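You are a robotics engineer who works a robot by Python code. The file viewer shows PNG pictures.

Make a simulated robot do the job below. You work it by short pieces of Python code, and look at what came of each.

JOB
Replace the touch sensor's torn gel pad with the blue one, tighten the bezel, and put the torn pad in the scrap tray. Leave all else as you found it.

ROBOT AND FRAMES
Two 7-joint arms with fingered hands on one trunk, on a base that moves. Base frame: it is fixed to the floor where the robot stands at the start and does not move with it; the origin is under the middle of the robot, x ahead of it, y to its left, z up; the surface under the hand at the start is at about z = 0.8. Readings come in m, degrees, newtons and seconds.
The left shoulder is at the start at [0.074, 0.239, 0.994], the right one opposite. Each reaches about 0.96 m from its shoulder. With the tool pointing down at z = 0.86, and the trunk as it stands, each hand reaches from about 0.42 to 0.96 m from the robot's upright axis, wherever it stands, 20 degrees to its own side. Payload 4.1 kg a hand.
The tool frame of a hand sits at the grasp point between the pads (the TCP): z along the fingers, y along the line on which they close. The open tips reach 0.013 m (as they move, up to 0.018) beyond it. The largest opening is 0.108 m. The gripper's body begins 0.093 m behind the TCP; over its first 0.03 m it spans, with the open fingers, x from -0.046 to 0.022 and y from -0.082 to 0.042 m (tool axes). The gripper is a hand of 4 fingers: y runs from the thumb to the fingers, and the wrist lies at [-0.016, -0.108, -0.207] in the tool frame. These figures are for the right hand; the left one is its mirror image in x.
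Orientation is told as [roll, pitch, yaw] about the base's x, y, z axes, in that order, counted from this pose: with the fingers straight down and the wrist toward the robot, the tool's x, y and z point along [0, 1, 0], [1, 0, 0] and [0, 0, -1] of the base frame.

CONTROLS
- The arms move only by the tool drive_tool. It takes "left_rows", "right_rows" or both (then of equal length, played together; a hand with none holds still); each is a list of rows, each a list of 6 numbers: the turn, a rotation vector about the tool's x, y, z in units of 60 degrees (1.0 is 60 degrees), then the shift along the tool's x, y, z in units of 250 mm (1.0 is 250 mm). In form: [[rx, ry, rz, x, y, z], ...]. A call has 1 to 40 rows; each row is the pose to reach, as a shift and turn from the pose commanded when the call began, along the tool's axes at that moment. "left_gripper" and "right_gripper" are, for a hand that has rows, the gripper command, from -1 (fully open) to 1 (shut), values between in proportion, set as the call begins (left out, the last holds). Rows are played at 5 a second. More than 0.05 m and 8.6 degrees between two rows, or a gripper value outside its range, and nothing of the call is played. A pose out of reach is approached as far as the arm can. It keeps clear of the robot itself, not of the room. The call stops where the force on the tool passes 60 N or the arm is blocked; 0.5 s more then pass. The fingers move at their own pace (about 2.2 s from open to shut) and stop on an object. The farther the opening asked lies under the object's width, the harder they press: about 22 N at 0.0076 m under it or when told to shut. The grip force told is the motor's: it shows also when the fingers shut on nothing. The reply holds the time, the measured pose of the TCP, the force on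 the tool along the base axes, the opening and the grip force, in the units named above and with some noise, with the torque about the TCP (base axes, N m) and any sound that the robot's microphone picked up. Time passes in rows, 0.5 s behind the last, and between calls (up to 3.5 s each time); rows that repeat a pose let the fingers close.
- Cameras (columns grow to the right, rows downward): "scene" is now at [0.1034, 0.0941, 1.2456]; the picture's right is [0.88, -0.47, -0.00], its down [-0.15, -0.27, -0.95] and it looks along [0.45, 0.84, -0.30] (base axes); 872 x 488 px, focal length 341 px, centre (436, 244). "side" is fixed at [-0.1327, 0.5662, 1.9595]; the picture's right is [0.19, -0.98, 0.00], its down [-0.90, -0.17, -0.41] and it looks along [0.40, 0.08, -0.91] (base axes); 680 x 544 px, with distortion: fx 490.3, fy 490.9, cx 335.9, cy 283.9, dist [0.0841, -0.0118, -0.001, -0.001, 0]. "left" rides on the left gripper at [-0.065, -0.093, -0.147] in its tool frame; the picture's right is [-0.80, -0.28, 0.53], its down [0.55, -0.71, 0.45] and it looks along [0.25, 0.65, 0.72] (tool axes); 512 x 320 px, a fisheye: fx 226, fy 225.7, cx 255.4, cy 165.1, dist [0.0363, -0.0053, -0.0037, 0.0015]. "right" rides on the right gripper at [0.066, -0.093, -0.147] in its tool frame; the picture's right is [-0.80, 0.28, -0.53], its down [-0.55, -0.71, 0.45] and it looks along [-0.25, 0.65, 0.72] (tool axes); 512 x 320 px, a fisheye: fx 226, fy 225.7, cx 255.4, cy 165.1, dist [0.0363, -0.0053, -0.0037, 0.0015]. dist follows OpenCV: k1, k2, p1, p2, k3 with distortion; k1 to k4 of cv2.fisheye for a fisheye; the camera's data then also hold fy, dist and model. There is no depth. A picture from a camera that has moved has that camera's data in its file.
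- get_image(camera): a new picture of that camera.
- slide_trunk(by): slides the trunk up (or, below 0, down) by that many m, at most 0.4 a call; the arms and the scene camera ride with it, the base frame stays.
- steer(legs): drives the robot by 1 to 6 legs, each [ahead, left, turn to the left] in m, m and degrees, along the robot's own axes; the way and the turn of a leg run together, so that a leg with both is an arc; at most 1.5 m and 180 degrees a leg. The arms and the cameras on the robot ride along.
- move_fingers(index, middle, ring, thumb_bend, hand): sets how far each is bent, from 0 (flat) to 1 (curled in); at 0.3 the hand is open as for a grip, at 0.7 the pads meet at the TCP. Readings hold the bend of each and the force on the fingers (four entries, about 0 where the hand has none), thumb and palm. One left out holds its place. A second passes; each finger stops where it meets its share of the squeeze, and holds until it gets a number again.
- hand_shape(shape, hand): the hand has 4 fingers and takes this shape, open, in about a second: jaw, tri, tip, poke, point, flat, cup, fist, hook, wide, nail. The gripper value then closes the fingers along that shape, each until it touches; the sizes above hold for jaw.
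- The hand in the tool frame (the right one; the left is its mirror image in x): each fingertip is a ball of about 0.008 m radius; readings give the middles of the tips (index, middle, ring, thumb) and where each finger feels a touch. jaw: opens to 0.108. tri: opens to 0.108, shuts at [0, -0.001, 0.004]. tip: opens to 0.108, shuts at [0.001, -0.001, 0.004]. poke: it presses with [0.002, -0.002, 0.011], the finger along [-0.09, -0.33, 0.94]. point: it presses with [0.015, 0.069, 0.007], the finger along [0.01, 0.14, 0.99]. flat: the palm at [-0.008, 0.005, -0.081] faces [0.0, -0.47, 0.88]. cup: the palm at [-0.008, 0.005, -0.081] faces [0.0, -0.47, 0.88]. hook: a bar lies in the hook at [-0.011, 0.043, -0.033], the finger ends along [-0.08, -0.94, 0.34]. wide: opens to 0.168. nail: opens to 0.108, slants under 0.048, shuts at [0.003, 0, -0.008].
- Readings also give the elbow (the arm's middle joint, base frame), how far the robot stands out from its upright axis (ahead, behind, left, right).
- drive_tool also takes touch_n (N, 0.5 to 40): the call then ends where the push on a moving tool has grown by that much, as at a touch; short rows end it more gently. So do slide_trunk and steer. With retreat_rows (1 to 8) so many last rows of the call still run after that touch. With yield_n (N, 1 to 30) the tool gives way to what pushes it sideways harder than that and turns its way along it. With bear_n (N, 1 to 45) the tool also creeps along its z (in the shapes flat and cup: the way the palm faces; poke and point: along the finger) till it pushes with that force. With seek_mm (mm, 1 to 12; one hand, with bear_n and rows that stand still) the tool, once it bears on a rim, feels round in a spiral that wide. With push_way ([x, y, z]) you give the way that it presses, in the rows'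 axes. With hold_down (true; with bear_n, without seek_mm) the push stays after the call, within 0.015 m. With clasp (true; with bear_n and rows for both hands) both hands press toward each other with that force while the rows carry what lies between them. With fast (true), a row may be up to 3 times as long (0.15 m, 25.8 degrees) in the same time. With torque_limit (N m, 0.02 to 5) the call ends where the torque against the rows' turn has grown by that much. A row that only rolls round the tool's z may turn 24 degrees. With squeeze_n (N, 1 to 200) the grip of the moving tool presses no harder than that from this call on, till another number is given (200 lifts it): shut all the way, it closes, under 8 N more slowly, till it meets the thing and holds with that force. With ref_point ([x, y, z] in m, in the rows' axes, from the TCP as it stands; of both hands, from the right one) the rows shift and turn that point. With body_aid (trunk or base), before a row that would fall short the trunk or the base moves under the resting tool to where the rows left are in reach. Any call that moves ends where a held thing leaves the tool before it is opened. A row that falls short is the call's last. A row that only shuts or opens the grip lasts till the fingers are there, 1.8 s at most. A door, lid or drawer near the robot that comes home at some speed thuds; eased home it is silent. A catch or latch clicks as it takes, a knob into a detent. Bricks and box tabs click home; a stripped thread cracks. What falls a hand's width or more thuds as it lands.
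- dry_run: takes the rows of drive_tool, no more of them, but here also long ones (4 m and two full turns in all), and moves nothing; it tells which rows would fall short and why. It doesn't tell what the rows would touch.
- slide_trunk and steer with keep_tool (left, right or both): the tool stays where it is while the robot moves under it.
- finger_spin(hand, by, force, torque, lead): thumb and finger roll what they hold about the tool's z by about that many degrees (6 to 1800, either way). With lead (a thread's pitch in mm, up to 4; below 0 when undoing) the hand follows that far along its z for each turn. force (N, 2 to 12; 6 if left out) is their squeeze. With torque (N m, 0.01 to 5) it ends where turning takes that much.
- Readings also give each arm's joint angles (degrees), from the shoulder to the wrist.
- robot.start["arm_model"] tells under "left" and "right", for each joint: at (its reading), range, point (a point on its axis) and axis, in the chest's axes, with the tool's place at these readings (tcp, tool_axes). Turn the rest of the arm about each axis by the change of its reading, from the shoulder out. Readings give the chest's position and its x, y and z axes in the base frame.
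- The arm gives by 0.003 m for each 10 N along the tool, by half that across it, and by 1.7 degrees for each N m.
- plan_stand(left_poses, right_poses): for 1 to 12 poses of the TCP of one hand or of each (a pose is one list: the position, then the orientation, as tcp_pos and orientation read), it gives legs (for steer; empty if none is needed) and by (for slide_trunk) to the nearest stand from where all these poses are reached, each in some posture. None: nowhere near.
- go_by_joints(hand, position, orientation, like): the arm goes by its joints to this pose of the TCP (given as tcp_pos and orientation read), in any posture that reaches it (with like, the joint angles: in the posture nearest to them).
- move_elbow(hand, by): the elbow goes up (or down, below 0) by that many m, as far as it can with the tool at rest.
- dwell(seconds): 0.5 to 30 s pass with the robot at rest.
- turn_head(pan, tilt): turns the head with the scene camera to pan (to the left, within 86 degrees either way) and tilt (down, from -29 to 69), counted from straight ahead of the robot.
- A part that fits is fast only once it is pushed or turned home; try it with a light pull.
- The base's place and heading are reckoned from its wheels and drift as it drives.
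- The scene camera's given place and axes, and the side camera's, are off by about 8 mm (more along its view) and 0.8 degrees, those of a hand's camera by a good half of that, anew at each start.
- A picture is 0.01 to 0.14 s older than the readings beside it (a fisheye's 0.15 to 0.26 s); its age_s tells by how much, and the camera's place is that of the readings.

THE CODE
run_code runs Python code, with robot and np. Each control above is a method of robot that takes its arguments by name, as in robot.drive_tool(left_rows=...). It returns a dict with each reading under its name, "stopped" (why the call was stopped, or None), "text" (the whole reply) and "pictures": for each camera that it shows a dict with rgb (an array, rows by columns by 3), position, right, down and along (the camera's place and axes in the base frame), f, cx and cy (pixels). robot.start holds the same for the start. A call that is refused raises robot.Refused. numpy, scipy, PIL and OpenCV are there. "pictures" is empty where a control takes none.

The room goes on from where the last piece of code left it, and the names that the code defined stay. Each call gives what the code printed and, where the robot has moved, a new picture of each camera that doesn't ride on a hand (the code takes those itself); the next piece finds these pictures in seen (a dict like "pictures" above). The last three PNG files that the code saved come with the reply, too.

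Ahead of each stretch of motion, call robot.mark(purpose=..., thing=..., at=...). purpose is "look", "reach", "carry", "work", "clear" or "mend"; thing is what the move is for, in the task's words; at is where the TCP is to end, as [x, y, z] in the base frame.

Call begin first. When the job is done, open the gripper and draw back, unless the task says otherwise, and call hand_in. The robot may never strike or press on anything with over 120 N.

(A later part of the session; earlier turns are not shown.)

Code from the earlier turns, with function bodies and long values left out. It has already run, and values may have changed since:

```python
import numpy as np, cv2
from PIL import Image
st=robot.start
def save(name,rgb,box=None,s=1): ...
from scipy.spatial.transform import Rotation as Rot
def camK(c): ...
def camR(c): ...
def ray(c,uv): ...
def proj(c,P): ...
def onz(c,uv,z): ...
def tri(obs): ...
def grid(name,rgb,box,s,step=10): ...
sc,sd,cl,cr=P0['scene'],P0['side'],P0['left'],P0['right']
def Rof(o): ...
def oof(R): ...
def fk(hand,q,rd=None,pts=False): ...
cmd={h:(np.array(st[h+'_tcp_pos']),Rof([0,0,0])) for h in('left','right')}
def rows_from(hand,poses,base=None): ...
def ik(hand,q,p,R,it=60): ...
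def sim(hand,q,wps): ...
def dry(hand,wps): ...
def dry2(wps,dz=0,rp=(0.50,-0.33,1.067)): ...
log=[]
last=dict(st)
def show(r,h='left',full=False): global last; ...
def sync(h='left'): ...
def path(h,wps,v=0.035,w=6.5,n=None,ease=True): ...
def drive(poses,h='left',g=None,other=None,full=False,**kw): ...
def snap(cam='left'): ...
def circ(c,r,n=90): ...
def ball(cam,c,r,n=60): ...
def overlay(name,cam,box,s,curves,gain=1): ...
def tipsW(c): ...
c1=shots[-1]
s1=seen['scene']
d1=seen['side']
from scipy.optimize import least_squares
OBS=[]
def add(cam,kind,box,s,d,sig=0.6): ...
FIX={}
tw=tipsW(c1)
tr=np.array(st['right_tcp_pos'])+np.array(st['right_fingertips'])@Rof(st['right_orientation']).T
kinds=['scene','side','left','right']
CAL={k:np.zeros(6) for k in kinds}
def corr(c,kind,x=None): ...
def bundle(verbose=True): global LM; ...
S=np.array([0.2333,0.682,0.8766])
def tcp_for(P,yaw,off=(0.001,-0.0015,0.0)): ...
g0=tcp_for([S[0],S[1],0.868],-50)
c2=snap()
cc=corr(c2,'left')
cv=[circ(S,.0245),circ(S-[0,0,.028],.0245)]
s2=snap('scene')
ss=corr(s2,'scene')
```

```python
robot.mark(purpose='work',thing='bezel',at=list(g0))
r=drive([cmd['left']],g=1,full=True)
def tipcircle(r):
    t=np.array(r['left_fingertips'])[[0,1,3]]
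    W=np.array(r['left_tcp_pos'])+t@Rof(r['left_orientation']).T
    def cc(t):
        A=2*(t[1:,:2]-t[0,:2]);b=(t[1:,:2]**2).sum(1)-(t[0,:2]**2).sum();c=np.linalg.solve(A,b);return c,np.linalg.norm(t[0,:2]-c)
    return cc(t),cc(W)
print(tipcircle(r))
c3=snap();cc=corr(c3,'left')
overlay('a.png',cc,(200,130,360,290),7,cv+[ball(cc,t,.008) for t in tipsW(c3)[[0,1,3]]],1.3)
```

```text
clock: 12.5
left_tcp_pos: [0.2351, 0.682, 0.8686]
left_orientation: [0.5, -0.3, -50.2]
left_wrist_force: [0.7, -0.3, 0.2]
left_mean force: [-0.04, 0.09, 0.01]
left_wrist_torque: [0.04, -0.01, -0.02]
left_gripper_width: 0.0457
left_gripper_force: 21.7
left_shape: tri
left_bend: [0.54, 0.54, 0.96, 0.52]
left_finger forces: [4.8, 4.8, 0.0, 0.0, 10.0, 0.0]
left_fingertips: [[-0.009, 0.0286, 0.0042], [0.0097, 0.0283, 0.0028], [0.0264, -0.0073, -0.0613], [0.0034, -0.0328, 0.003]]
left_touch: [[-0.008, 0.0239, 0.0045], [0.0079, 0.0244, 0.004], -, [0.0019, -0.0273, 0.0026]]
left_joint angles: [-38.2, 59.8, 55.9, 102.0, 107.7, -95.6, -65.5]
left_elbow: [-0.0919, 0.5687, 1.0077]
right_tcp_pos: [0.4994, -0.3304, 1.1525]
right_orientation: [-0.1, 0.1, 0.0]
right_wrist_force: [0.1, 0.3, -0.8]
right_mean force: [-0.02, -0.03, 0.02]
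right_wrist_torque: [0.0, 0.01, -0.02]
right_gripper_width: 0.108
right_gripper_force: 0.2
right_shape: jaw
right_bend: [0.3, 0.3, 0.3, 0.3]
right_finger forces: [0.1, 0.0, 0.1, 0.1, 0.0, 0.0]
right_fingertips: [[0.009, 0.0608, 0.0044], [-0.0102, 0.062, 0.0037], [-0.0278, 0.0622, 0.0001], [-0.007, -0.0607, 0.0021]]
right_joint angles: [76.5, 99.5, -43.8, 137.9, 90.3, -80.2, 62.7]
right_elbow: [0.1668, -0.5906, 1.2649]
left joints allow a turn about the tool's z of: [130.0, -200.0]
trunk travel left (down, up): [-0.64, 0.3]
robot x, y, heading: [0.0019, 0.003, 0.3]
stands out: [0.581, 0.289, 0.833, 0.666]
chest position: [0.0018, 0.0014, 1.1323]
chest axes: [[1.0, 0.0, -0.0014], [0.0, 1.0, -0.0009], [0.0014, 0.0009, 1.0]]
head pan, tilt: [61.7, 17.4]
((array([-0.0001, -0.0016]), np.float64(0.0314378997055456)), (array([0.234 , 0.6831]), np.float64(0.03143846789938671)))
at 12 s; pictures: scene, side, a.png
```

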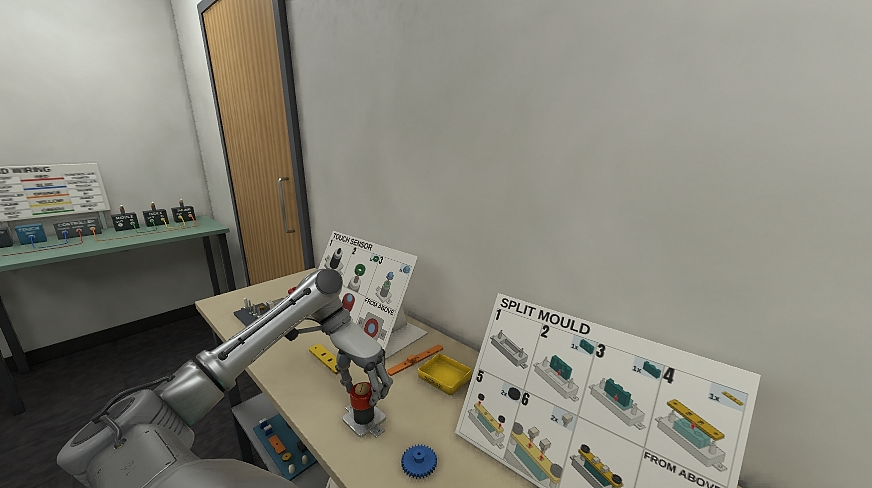

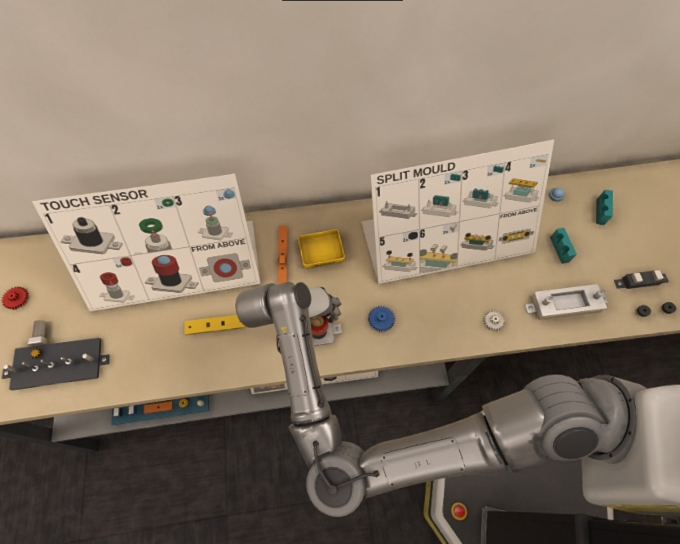

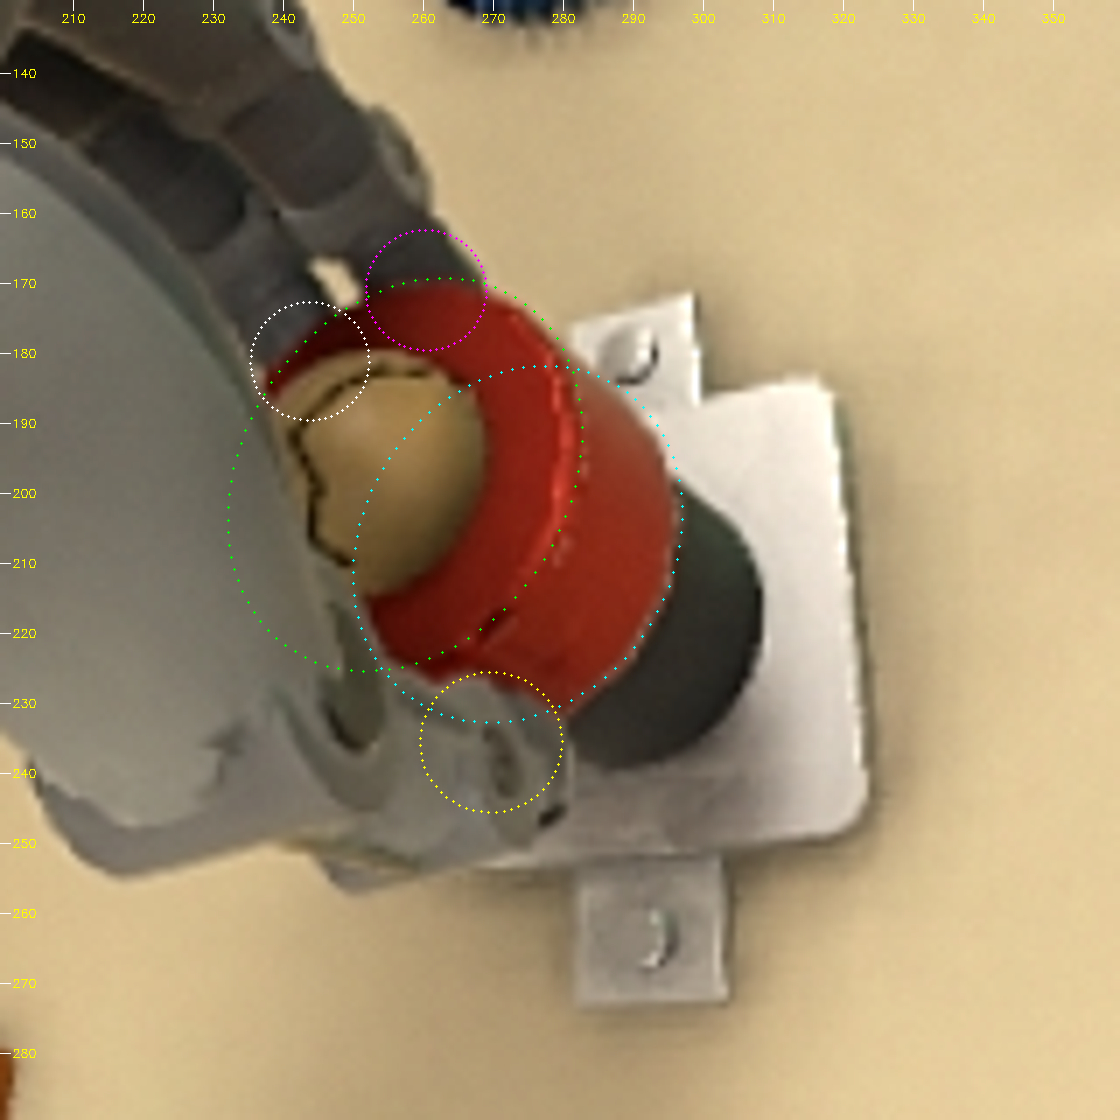

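```python
A=np.array([0.2340,0.6831]);OFF=np.array([-0.0001,-0.0016,0])
cmd['left']=(np.array(last['left_tcp_pos']),Rof([0.35,-0.25,-50.1]))
def about(yaw,z): return (tcp_for([A[0],A[1],z],yaw,OFF),Rof([0,0,yaw]))
z0=0.8686
ys=[-48.5,-46,-43,-39,-35,-30]
r=drive([about(y,z0+(y+50)/360*0.002) for y in ys],torque_limit=0.9,full=True)
print(tipcircle(r))
c4=snap();cc=corr(c4,'left')
cv=[circ([*A,.8766],.0245),circ([*A,.8486],.0245)]
overlay('a.png',cc,(200,130,360,290),7,cv,1.3)
```

```text
clock: 14.2
left_tcp_pos: [0.2353, 0.6821, 0.869]
left_orientation: [0.0, -0.1, -29.7]
left_wrist_force: [0.9, 3.2, -0.3]
left_wrist_torque: [-0.03, -0.02, -0.05]
left_gripper_width: 0.0399
left_gripper_force: 21.8
left_shape: tri
left_bend: [0.55, 0.55, 1.0, 0.55]
left_finger forces: [10.1, 10.1, 0.0, 0.0, 20.8, 0.0]
left_fingertips: [[-0.0099, 0.0279, 0.0041], [0.0102, 0.0272, 0.004], [0.0268, -0.0042, -0.0718], [0.0034, -0.0323, 0.0032]]
left_touch: [[-0.0082, 0.0232, 0.0037], [0.0087, 0.0234, 0.0043], -, [0.0015, -0.0269, 0.003]]
left_joint angles: [-41.7, 55.1, 58.1, 109.2, 100.7, -85.4, -47.3]
left_elbow: [-0.1214, 0.5512, 1.0007]
right_tcp_pos: [0.4995, -0.33, 1.1527]
right_orientation: [-0.1, 0.1, 0.0]
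right_wrist_force: [-0.4, 0.1, 0.0]
right_wrist_torque: [0.0, -0.03, 0.0]
right_gripper_width: 0.108
right_gripper_force: 0.0
right_shape: jaw
right_bend: [0.3, 0.3, 0.3, 0.3]
right_finger forces: [0.0, 0.1, 0.0, 0.0, 0.1, 0.0]
right_fingertips: [[0.009, 0.0608, 0.0044], [-0.0102, 0.062, 0.0037], [-0.0278, 0.0622, 0.0001], [-0.007, -0.0607, 0.0021]]
right_joint angles: [76.3, 99.5, -43.9, 138.0, 90.1, -80.0, 62.8]
right_elbow: [0.1661, -0.5908, 1.266]
left joints allow a turn about the tool's z of: [150.0, -180.0]
trunk travel left (down, up): [-0.64, 0.3]
robot x, y, heading: [0.0019, 0.003, 0.3]
stands out: [0.581, 0.289, 0.806, 0.666]
chest position: [0.0011, 0.0005, 1.133]
chest axes: [[1.0, -0.0001, -0.0014], [0.0001, 1.0, -0.0013], [0.0014, 0.0013, 1.0]]
head pan, tilt: [61.7, 17.4]
((array([-0.0009, -0.0017]), np.float64(0.030922235796704518)), (array([0.2334, 0.6822]), np.float64(0.03092293304193788)))
at 14 s; pictures: scene, side, a.png
```

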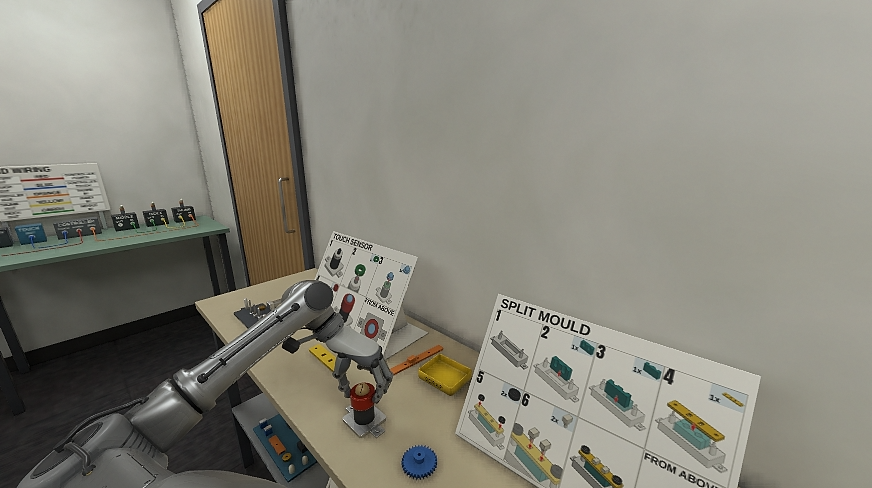

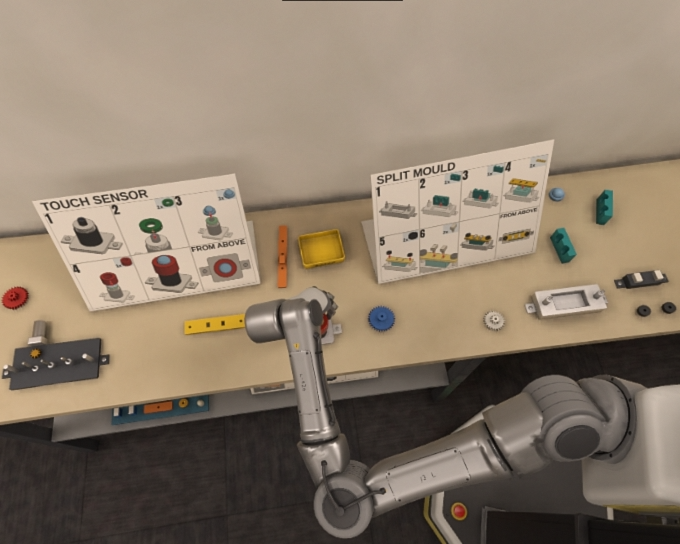

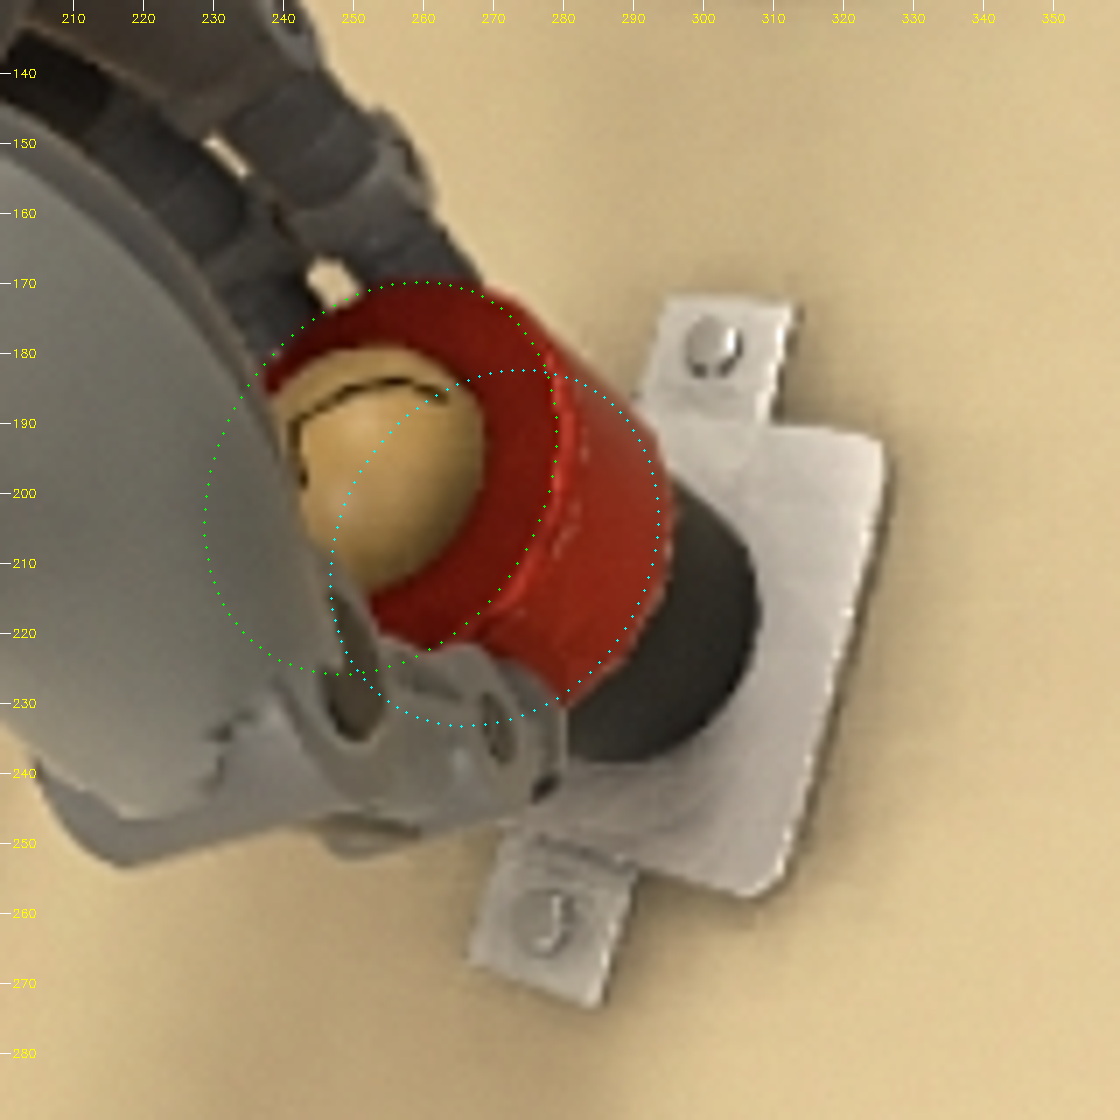

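```python
cl['tcp']=np.array(st['left_tcp_pos']);cl['ori']=np.array(st['left_orientation'])
for c in (cl,c1,c2,c3,c4):
    R=Rof(c['ori']);print(R.T@(c['position']-c['tcp']),camR(c)[0]@R,camR(c)[2]@R,c['age_s'])
for k in range(3):
    c=robot.get_image(camera='left');p=c['pictures']['left'];print(p['position'],p['along'],p['age_s'],c['text'])
for r in log[2:]:
    t,R=fk('left',r['left_joint angles'],r);print(r['left_tcp_pos'],r['left_orientation'],t,oof(R))
```

```text
[-0.0639 -0.0931 -0.1474] [-0.798  -0.2838  0.5317] [0.248  0.6492 0.7189] 0.21
[-0.0665 -0.0922 -0.1477] [-0.7975 -0.284   0.5324] [0.2486 0.6494 0.7187] 0.217
[-0.0662 -0.0924 -0.1483] [-0.7974 -0.2826  0.5333] [0.2506 0.6488 0.7186] 0.232
[-0.0661 -0.0924 -0.1484] [-0.798  -0.2825  0.5324] [0.2501 0.6485 0.719 ] 0.227
[-0.0669 -0.0941 -0.1467] [-0.7964 -0.2847  0.5334] [0.248  0.6507 0.7176] 0.221
[0.1202 0.6707 1.0155] [ 0.6892 -0.1076 -0.7165] 0.221 taken
[0.1202 0.6707 1.0155] [ 0.6892 -0.1076 -0.7165] 0.221 taken
[0.1202 0.6707 1.0155] [ 0.6892 -0.1076 -0.7165] 0.221 taken
[0.2406, 0.6806, 0.9514] [-0.3, 0.2, -45.0] [0.2375 0.679  0.9552] [ -0.0428   0.1905 -44.9931]
[0.235, 0.6819, 0.8686] [0.4, -0.3, -50.2] [0.2327 0.6802 0.8723] [  0.7404  -0.3294 -50.0969]
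[0.2351, 0.682, 0.8686] [0.5, -0.3, -50.2] [0.2327 0.6803 0.8722] [  0.7368  -0.3338 -50.0968]
[0.2353, 0.6821, 0.869] [0.0, -0.1, -29.7] [0.2322 0.6789 0.8714] [  0.1935  -0.3398 -29.8238]
at 14 s; pictures: none, as the robot has not moved
```

```python
def turn(y0,y1,za,zb,step=13):
    n=int(np.ceil(abs(y1-y0)/step))+2
    vel=np.ones(n);vel[0]=vel[-1]=.3;vel[1]=vel[-2]=.7;s=np.cumsum(vel)/vel.sum()
    return [about(y0+(y1-y0)*k,za+(zb-za)*k) for k in s]
z1=cmd['left'][0][2]
r=drive(turn(-30,125,z1,z1+0.0011),torque_limit=0.9)
print(tipcircle(r))
c5=snap();save('a.png',c5['rgb'],(180,120,380,300),5)
```

```text
t 17.6 stopped: None
   tcp_pos [0.2324, 0.683, 0.8696]
   orientation [-0.1, -0.4, 125.1]
   wrist_force [0.8, 1.4, 0.3]
   wrist_torque [0.01, -0.01, -0.04]
   gripper_width 0.0398
   gripper_force 22.0
   finger forces [11.5, 10.0, 0.0, 0.1, 21.3, 0.0]
   fingertips [[-0.0099, 0.0279, 0.0041], [0.0094, 0.0285, 0.0033], [0.0268, -0.0042, -0.0718], [0.0034, -0.0323, 0.0032]]
   elbow [-0.0617, 0.5993, 1.0824]
   joint angles [-44.3, 74.1, 30.8, 129.3, 53.3, -115.1, 138.5]
  * left_touch [[-0.0091, 0.0231, 0.0041], [0.0069, 0.0228, 0.0039], None, [0.0016, -0.0264, 0.0028]]
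  * left joints allow a turn about the tool's z of [300.0, -30.0]
((array([ 0.0007, -0.0013]), np.float64(0.031085911029461642)), (array([0.2326, 0.6816]), np.float64(0.03108723230953716)))
at 18 s; pictures: scene, side, a.png
```

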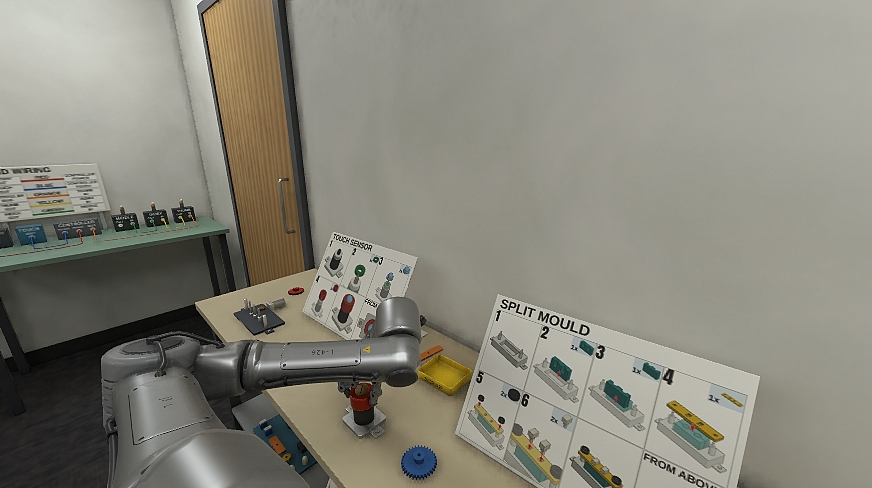

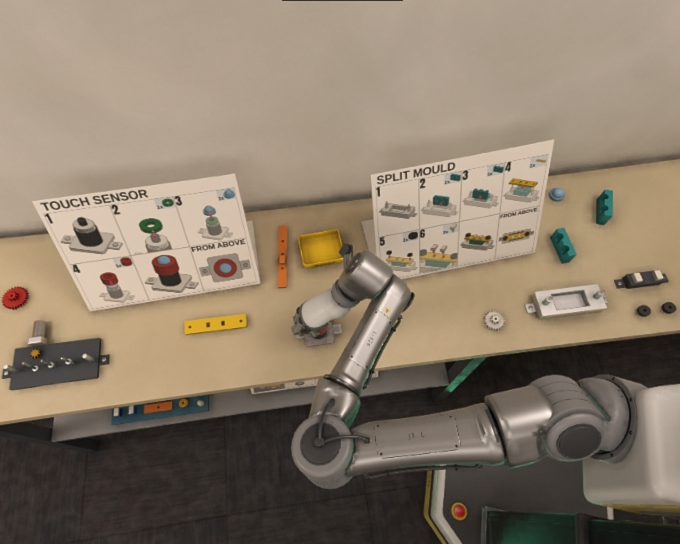

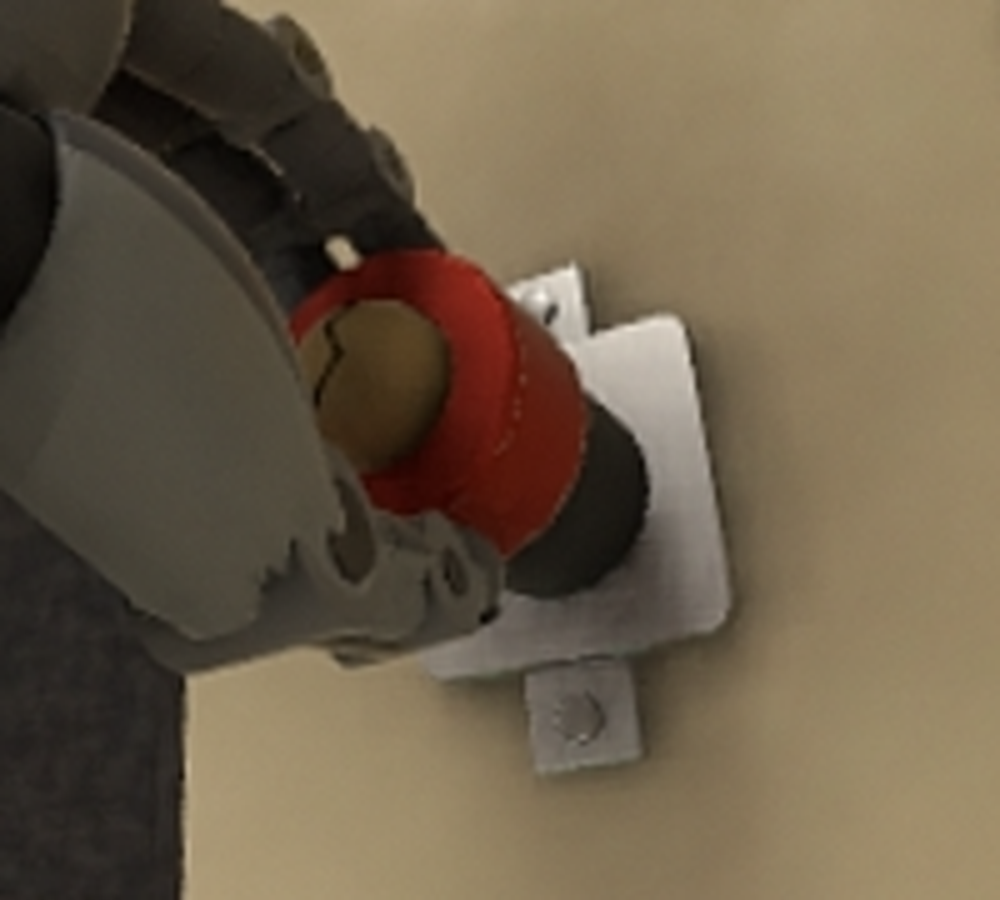

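```python
z=cmd['left'][0][2]
r=drive([cmd['left']]*2+turn(125,-60,z,z,step=18),g=-0.15)
r=drive([cmd['left']]*4+turn(-60,120,z,z+0.00125)+[about(120,z+0.0025)]*3,g=1,torque_limit=0.9)
print(tipcircle(r))
c6=snap();save('a.png',c6['rgb'],(180,120,380,300),5)
```

```text
t 22.0 stopped: None
   tcp_pos [0.2348, 0.6807, 0.8715]
   orientation [0.1, -0.1, -59.7]
   wrist_force [0.2, -0.5, 0.7]
   wrist_torque [0.02, 0.03, 0.02]
   gripper_width 0.0625
   gripper_force 0.1
   finger forces [0.1, 0.0, 0.0, 0.1, 0.0, 0.0]
   fingertips [[-0.0099, 0.0371, 0.0044], [0.0108, 0.0389, 0.0041], [0.0269, -0.0076, -0.0593], [0.0044, -0.0395, 0.0028]]
   elbow [-0.0865, 0.5829, 1.0547]
   joint angles [-42.6, 66.1, 52.4, 98.5, 114.2, -94.2, -75.7]
  * left joints allow a turn about the tool's z of [120.0, -210.0]
t 27.9 stopped: None
   tcp_pos [0.2336, 0.6834, 0.8719]
   orientation [0.1, -0.2, 120.0]
   wrist_force [-0.6, -0.9, -2.9]
   wrist_torque [0.01, 0.02, -0.02]
   gripper_width 0.0403
   gripper_force 22.0
   finger forces [11.4, 10.6, 0.1, 0.2, 21.0, 0.0]
   fingertips [[-0.0101, 0.028, 0.0047], [0.0099, 0.0282, 0.0043], [0.0271, -0.0042, -0.071], [0.003, -0.0334, 0.0029]]
   elbow [-0.0716, 0.5955, 1.0779]
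   joint angles [-44.3, 72.1, 31.0, 130.2, 49.4, -113.8, 132.4]
  * left_mean force [0.31, 0.24, -1.64]
  * left_touch [[-0.0095, 0.0233, 0.0042], [0.0081, 0.0233, 0.0045], None, [0.0029, -0.0277, 0.0034]]
  * right_mean force [0.04, 0.05, 0.17]
  * left joints allow a turn about the tool's z of [300.0, -30.0]
((array([ 0.0002, -0.0019]), np.float64(0.031624280607278316)), (array([0.2344, 0.6817]), np.float64(0.03162672635198424)))
at 28 s; pictures: scene, side, a.png
```

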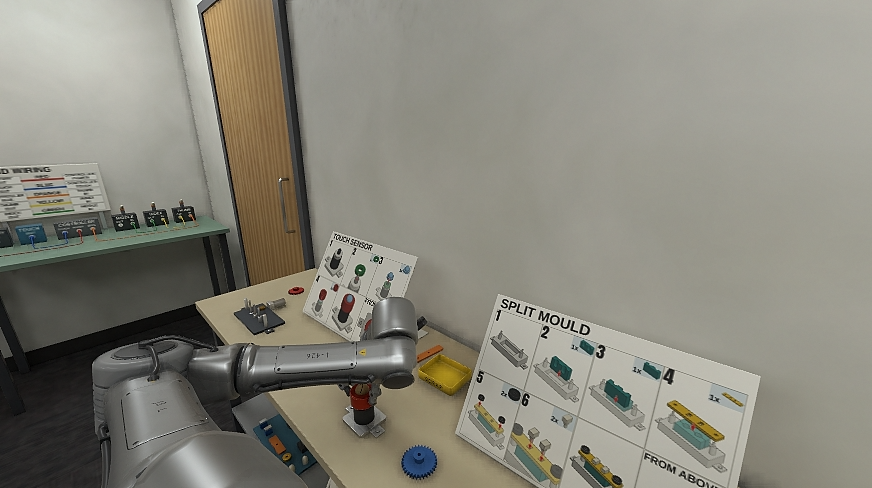

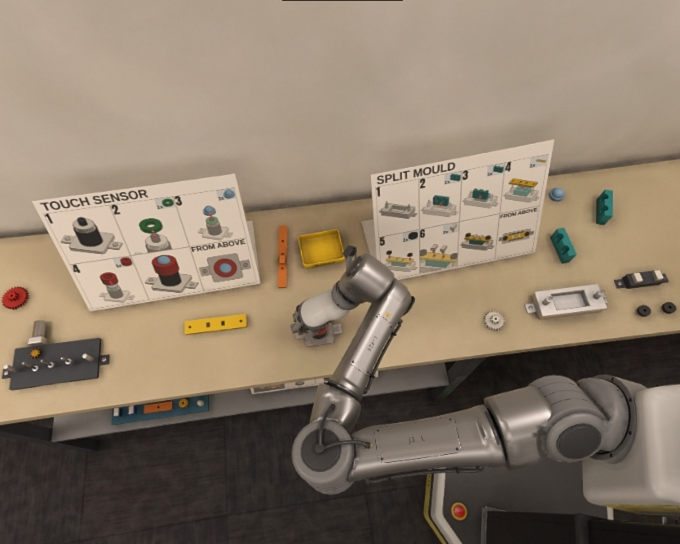

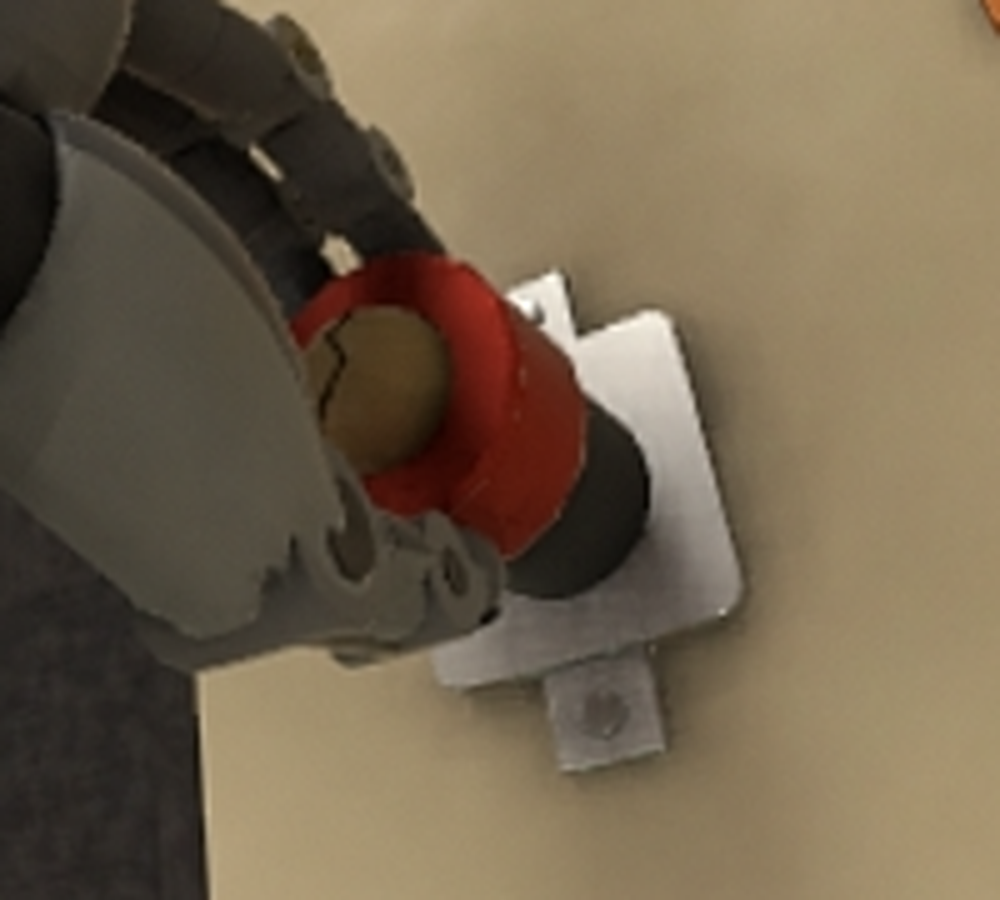

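```python
z=cmd['left'][0][2]-0.001
r=drive([about(120,z)]*2+turn(120,-60,z,z,step=18),g=-0.15)
r=drive([cmd['left']]*4+turn(-60,120,z,z+0.0015)+[about(120,z+0.003)]*3,g=1,torque_limit=0.9)
print(tipcircle(r),cmd['left'][0])
c7=snap();save('a.png',c7['rgb'],(180,120,380,300),5)
```

```text
t 31.4 stopped: None
   tcp_pos [0.2344, 0.6812, 0.8737]
   orientation [0.2, 0.0, -59.9]
   wrist_force [-0.4, 0.2, 0.3]
   wrist_torque [-0.01, 0.0, -0.02]
   gripper_width 0.0626
   gripper_force 0.1
   finger forces [0.0, 0.0, 0.0, 0.0, 0.0, 0.0]
   fingertips [[-0.0084, 0.0396, 0.0057], [0.0101, 0.0389, 0.0048], [0.027, -0.008, -0.0598], [0.0038, -0.0384, 0.0026]]
   elbow [-0.0816, 0.5824, 1.0457]
   joint angles [-41.1, 65.5, 52.6, 98.5, 113.3, -95.8, -75.2]
  * left joints allow a turn about the tool's z of [120.0, -210.0]
t 37.5 stopped: None
   tcp_pos [0.233, 0.6839, 0.8735]
   orientation [-0.1, -0.2, 120.0]
   wrist_force [1.9, -0.5, -1.9]
   wrist_torque [-0.01, 0.01, 0.0]
   gripper_width 0.0398
   gripper_force 22.1
   finger forces [10.2, 10.1, 0.1, 0.0, 21.5, 0.0]
   fingertips [[-0.0094, 0.0263, 0.0039], [0.009, 0.027, 0.0041], [0.0278, -0.0056, -0.0711], [0.0028, -0.0331, 0.0033]]
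   elbow [-0.0709, 0.5969, 1.0748]
   joint angles [-44.5, 71.9, 31.6, 130.3, 49.4, -114.0, 132.2]
  * left_mean force [1.66, -0.23, -2.05]
  * left_touch [[-0.0087, 0.0232, 0.0042], [0.0075, 0.0218, 0.0034], None, [0.0034, -0.0281, 0.0037]]
  * right_mean force [-0.09, 0.21, -0.11]
  * left joints allow a turn about the tool's z of [300.0, -30.0]
((array([ 0.0009, -0.0025]), np.float64(0.03062310370409885)), (array([0.2335, 0.6813]), np.float64(0.03062410310492472))) [0.2331 0.6844 0.8743]
at 37 s; pictures: scene, side, a.png
```

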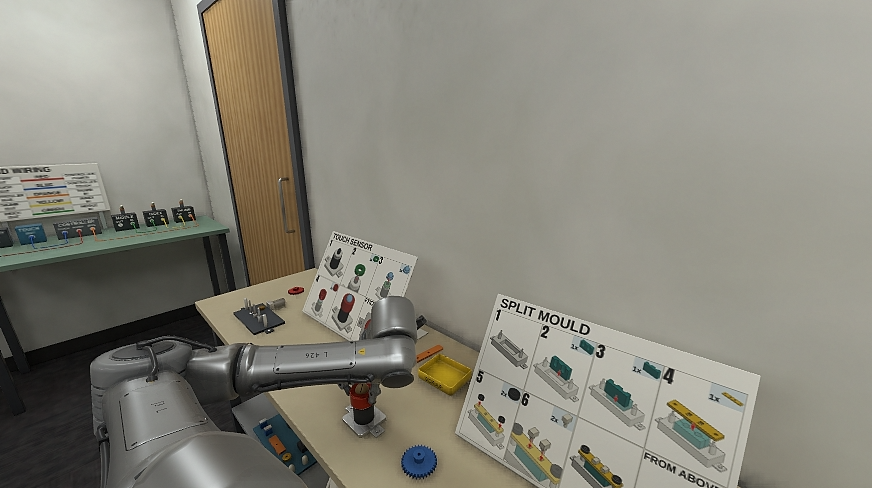

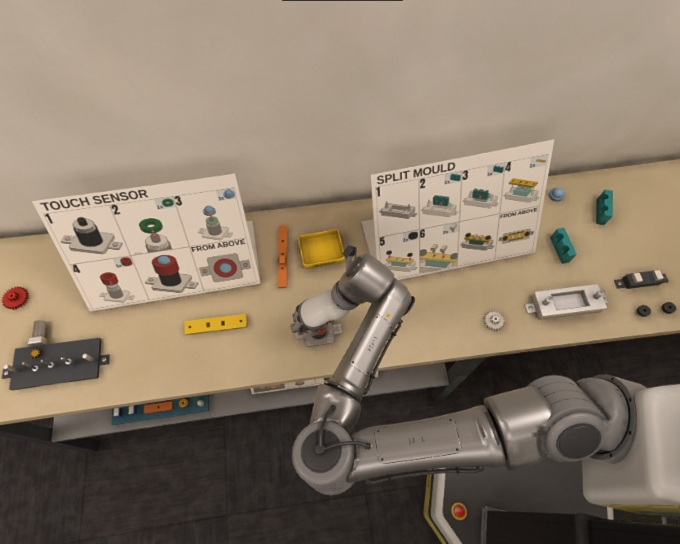

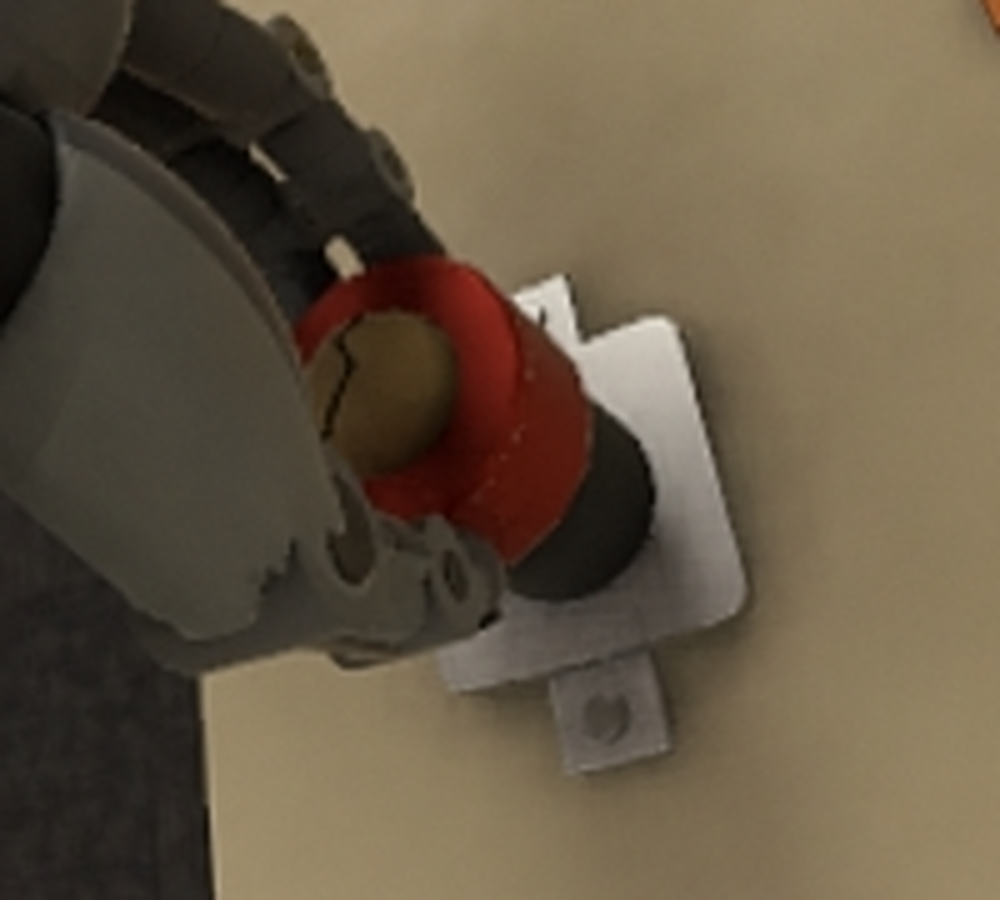

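```python
s7=seen['scene']
Image.fromarray(np.hstack([grid(None,x['rgb'],(340,372,390,440),12) for x in (s1,s7)])).save('a.png')
Image.fromarray(np.hstack([grid(None,np.clip(x['rgb']*1.6,0,255).astype(np.uint8),(230,160,315,250),6) for x in (c3,c5,c7)])).save('b.png')
for x in (s1,s2,s7):
    im=x['rgb'].astype(float);red=im[...,0]-im[...,1]
    print(np.round(red[402:414,358:366].mean(1)), np.round(im[418:428,358:366,1].mean(1)))
```

```text
[65. 66. 67. 67. 67. 66. 59. 40. 16.  1. -2. -2.] [31. 30. 28. 25. 22. 12. 56. 97. 89. 92.]
[67. 68. 68. 69. 69. 68. 62. 43. 18.  3. -0.  1.] [28. 28. 25. 23. 20. 10. 55. 94. 88. 91.]
[62. 63. 63. 65. 65. 60. 46. 21.  7.  2.  0. -0.] [24. 24. 22. 21. 18. 13. 14. 93. 79. 86.]
at 37 s; pictures: a.png, b.png
```

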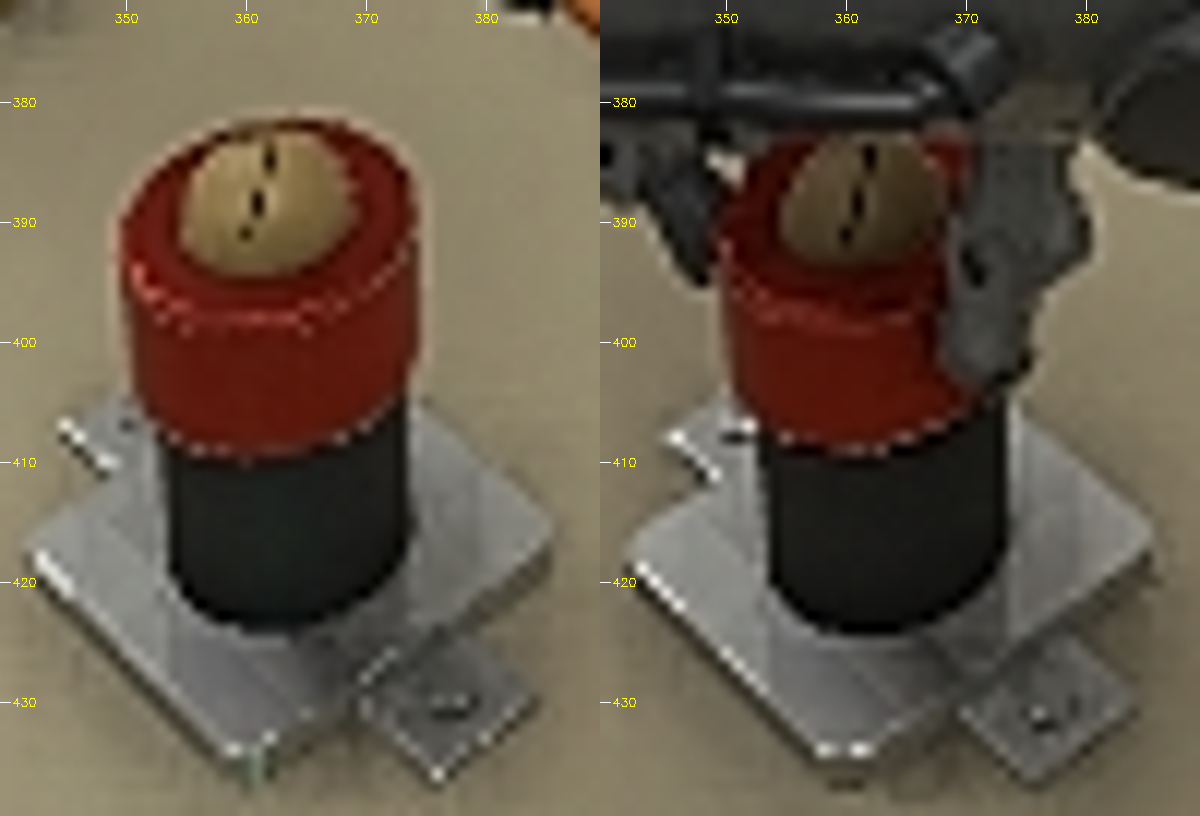

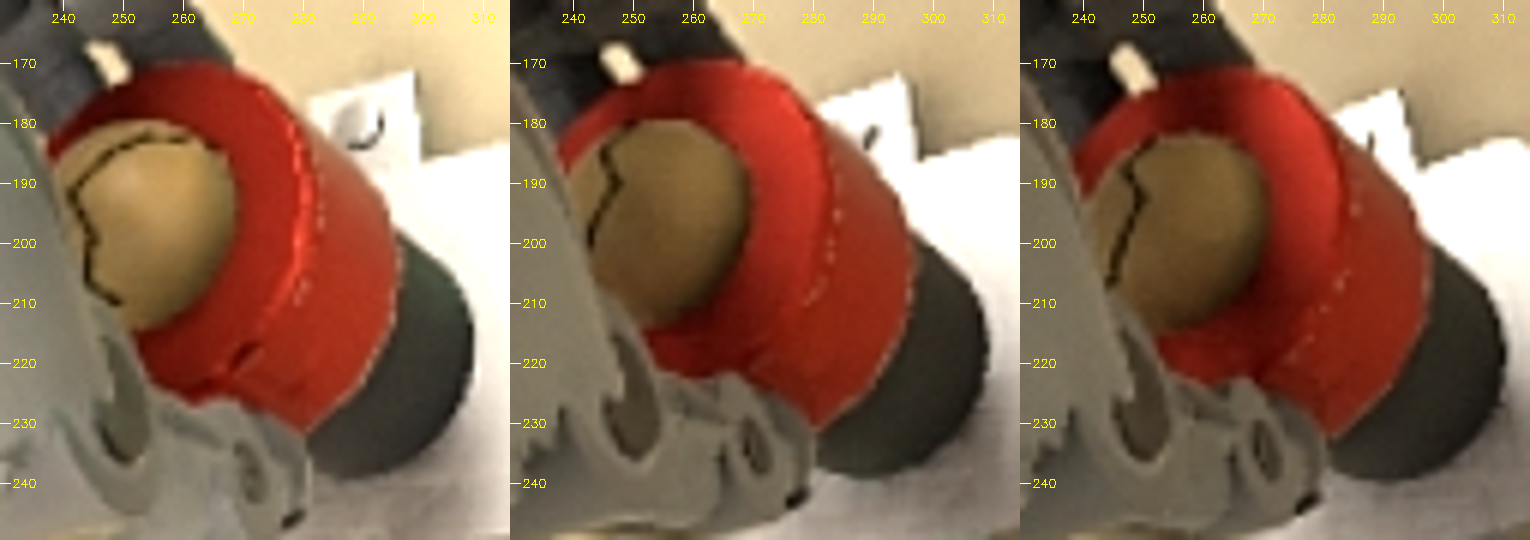

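```python
total=535
def unscrew_stroke():
    global total
    z=0.8680+total/360*0.002
    drive([about(120,z)]*2+turn(120,-60,z,z,step=18),g=-0.15)
    r=drive([cmd['left']]*4+turn(-60,120,z,z+0.001)+[about(120,z+0.0028)]*3,g=1,torque_limit=0.9)
    total+=180
    return r
r=unscrew_stroke()
c8=snap();save('a.png',c8['rgb'],(180,120,380,300),5)
```

```text
t 40.8 stopped: None
   tcp_pos [0.2328, 0.6819, 0.8702]
   orientation [0.2, 0.0, -60.0]
   wrist_force [-0.4, -0.2, -0.4]
   wrist_torque [-0.03, -0.01, -0.02]
   gripper_width 0.0617
   gripper_force 0.0
   finger forces [0.0, 0.0, 0.0, 0.0, 0.1, 0.0]
   fingertips [[-0.0093, 0.038, 0.0043], [0.0089, 0.0391, 0.005], [0.0273, -0.0077, -0.0602], [0.0046, -0.0401, 0.0017]]
   elbow [-0.0864, 0.5816, 1.0448]
   joint angles [-41.5, 65.6, 52.6, 98.5, 113.5, -95.5, -75.5]
  * left joints allow a turn about the tool's z of [120.0, -210.0]
t 46.7 stopped: None
   tcp_pos [0.2331, 0.684, 0.8723]
   orientation [0.1, -0.1, 120.2]
   wrist_force [2.4, -2.0, -4.7]
   wrist_torque [-0.01, -0.01, 0.0]
   gripper_width 0.0399
   gripper_force 21.9
   finger forces [10.1, 10.5, 0.0, 0.1, 23.1, 0.0]
   fingertips [[-0.0097, 0.0278, 0.0038], [0.0096, 0.0281, 0.0051], [0.0266, -0.0039, -0.0716], [0.0031, -0.0312, 0.003]]
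   elbow [-0.0701, 0.5929, 1.074]
   joint angles [-44.3, 72.0, 31.4, 130.3, 49.7, -114.0, 132.5]
  * left_mean force [1.55, -1.77, -4.45]
  * left_touch [[-0.0081, 0.0229, 0.0037], [0.008, 0.023, 0.0051], None, [0.0024, -0.0268, 0.003]]
  * right_mean force [-0.06, 0.0, 0.06]
  * left joints allow a turn about the tool's z of [300.0, -30.0]
at 47 s; pictures: scene, side, a.png
```

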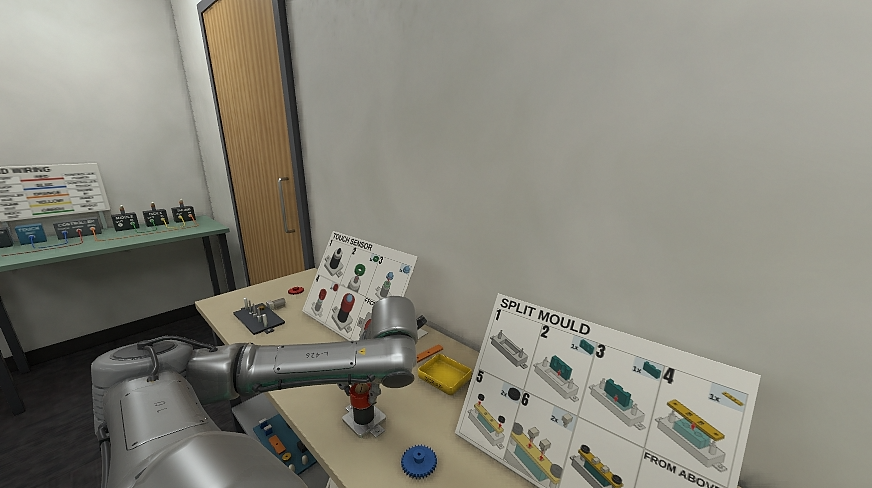

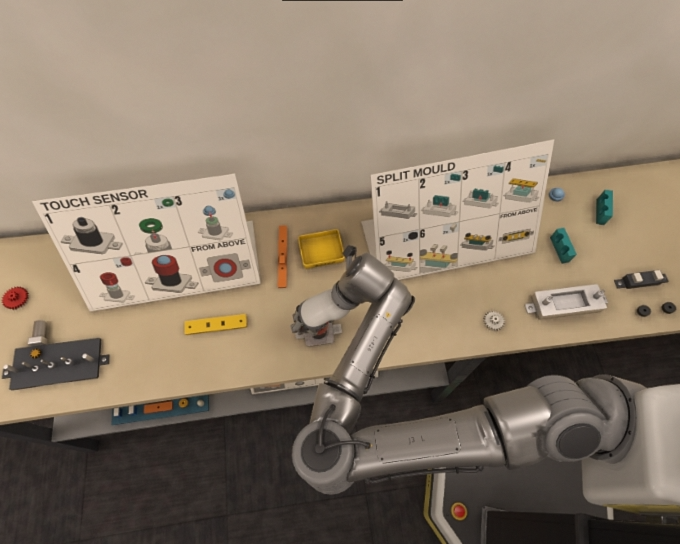

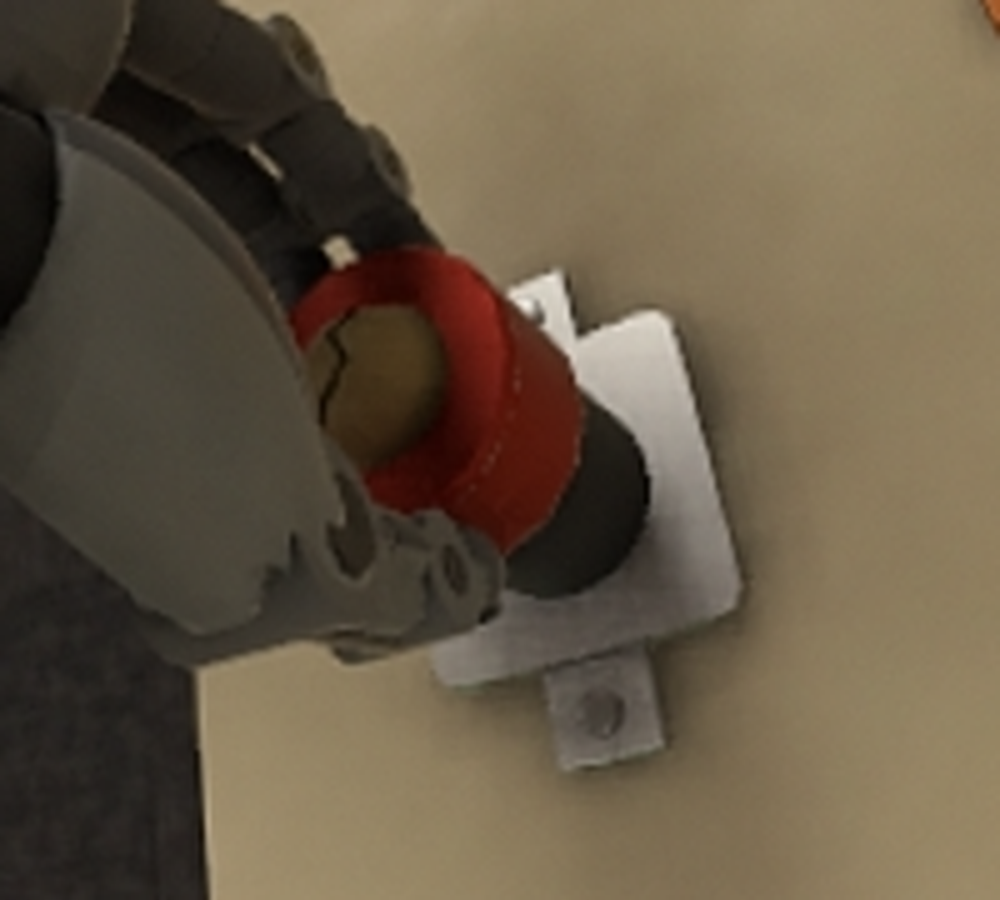

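```python
r=unscrew_stroke()
c9=snap();save('a.png',c9['rgb'],(180,120,380,300),5)
```

```text
t 49.9 stopped: None
   tcp_pos [0.234, 0.6828, 0.871]
   orientation [0.2, -0.2, -59.8]
   wrist_force [0.2, 0.3, 0.2]
   wrist_torque [0.0, -0.02, 0.01]
   gripper_width 0.0626
   gripper_force 0.0
   finger forces [0.0, 0.1, 0.1, 0.0, 0.0, 0.0]
   fingertips [[-0.0093, 0.0379, 0.004], [0.0094, 0.0389, 0.0046], [0.0272, -0.0084, -0.0603], [0.0036, -0.04, 0.0038]]
   elbow [-0.0881, 0.5828, 1.0476]
   joint angles [-41.3, 65.4, 53.0, 98.6, 113.5, -95.9, -75.0]
  * left joints allow a turn about the tool's z of [120.0, -210.0]
t 55.8 stopped: None
   tcp_pos [0.2323, 0.685, 0.8736]
   orientation [0.4, -0.4, 120.1]
   wrist_force [3.6, -0.6, -4.5]
   wrist_torque [0.05, -0.01, -0.01]
   gripper_width 0.0402
   gripper_force 21.9
   finger forces [9.9, 9.1, 0.0, 0.0, 21.5, 0.0]
   fingertips [[-0.0089, 0.0286, 0.0043], [0.0081, 0.0275, 0.0035], [0.0273, -0.0044, -0.0704], [0.0034, -0.0319, 0.0032]]
   elbow [-0.0672, 0.5962, 1.0745]
   joint angles [-43.9, 72.0, 30.8, 130.1, 49.4, -114.2, 132.4]
  * left_mean force [3.0, -0.98, -3.88]
  * left_touch [[-0.008, 0.0226, 0.0038], [0.0074, 0.0223, 0.0046], None, [0.0023, -0.0279, 0.0028]]
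  * right_mean force [0.27, 0.14, 0.09]
  * left joints allow a turn about the tool's z of [300.0, -30.0]
at 56 s; pictures: scene, side, a.png
```

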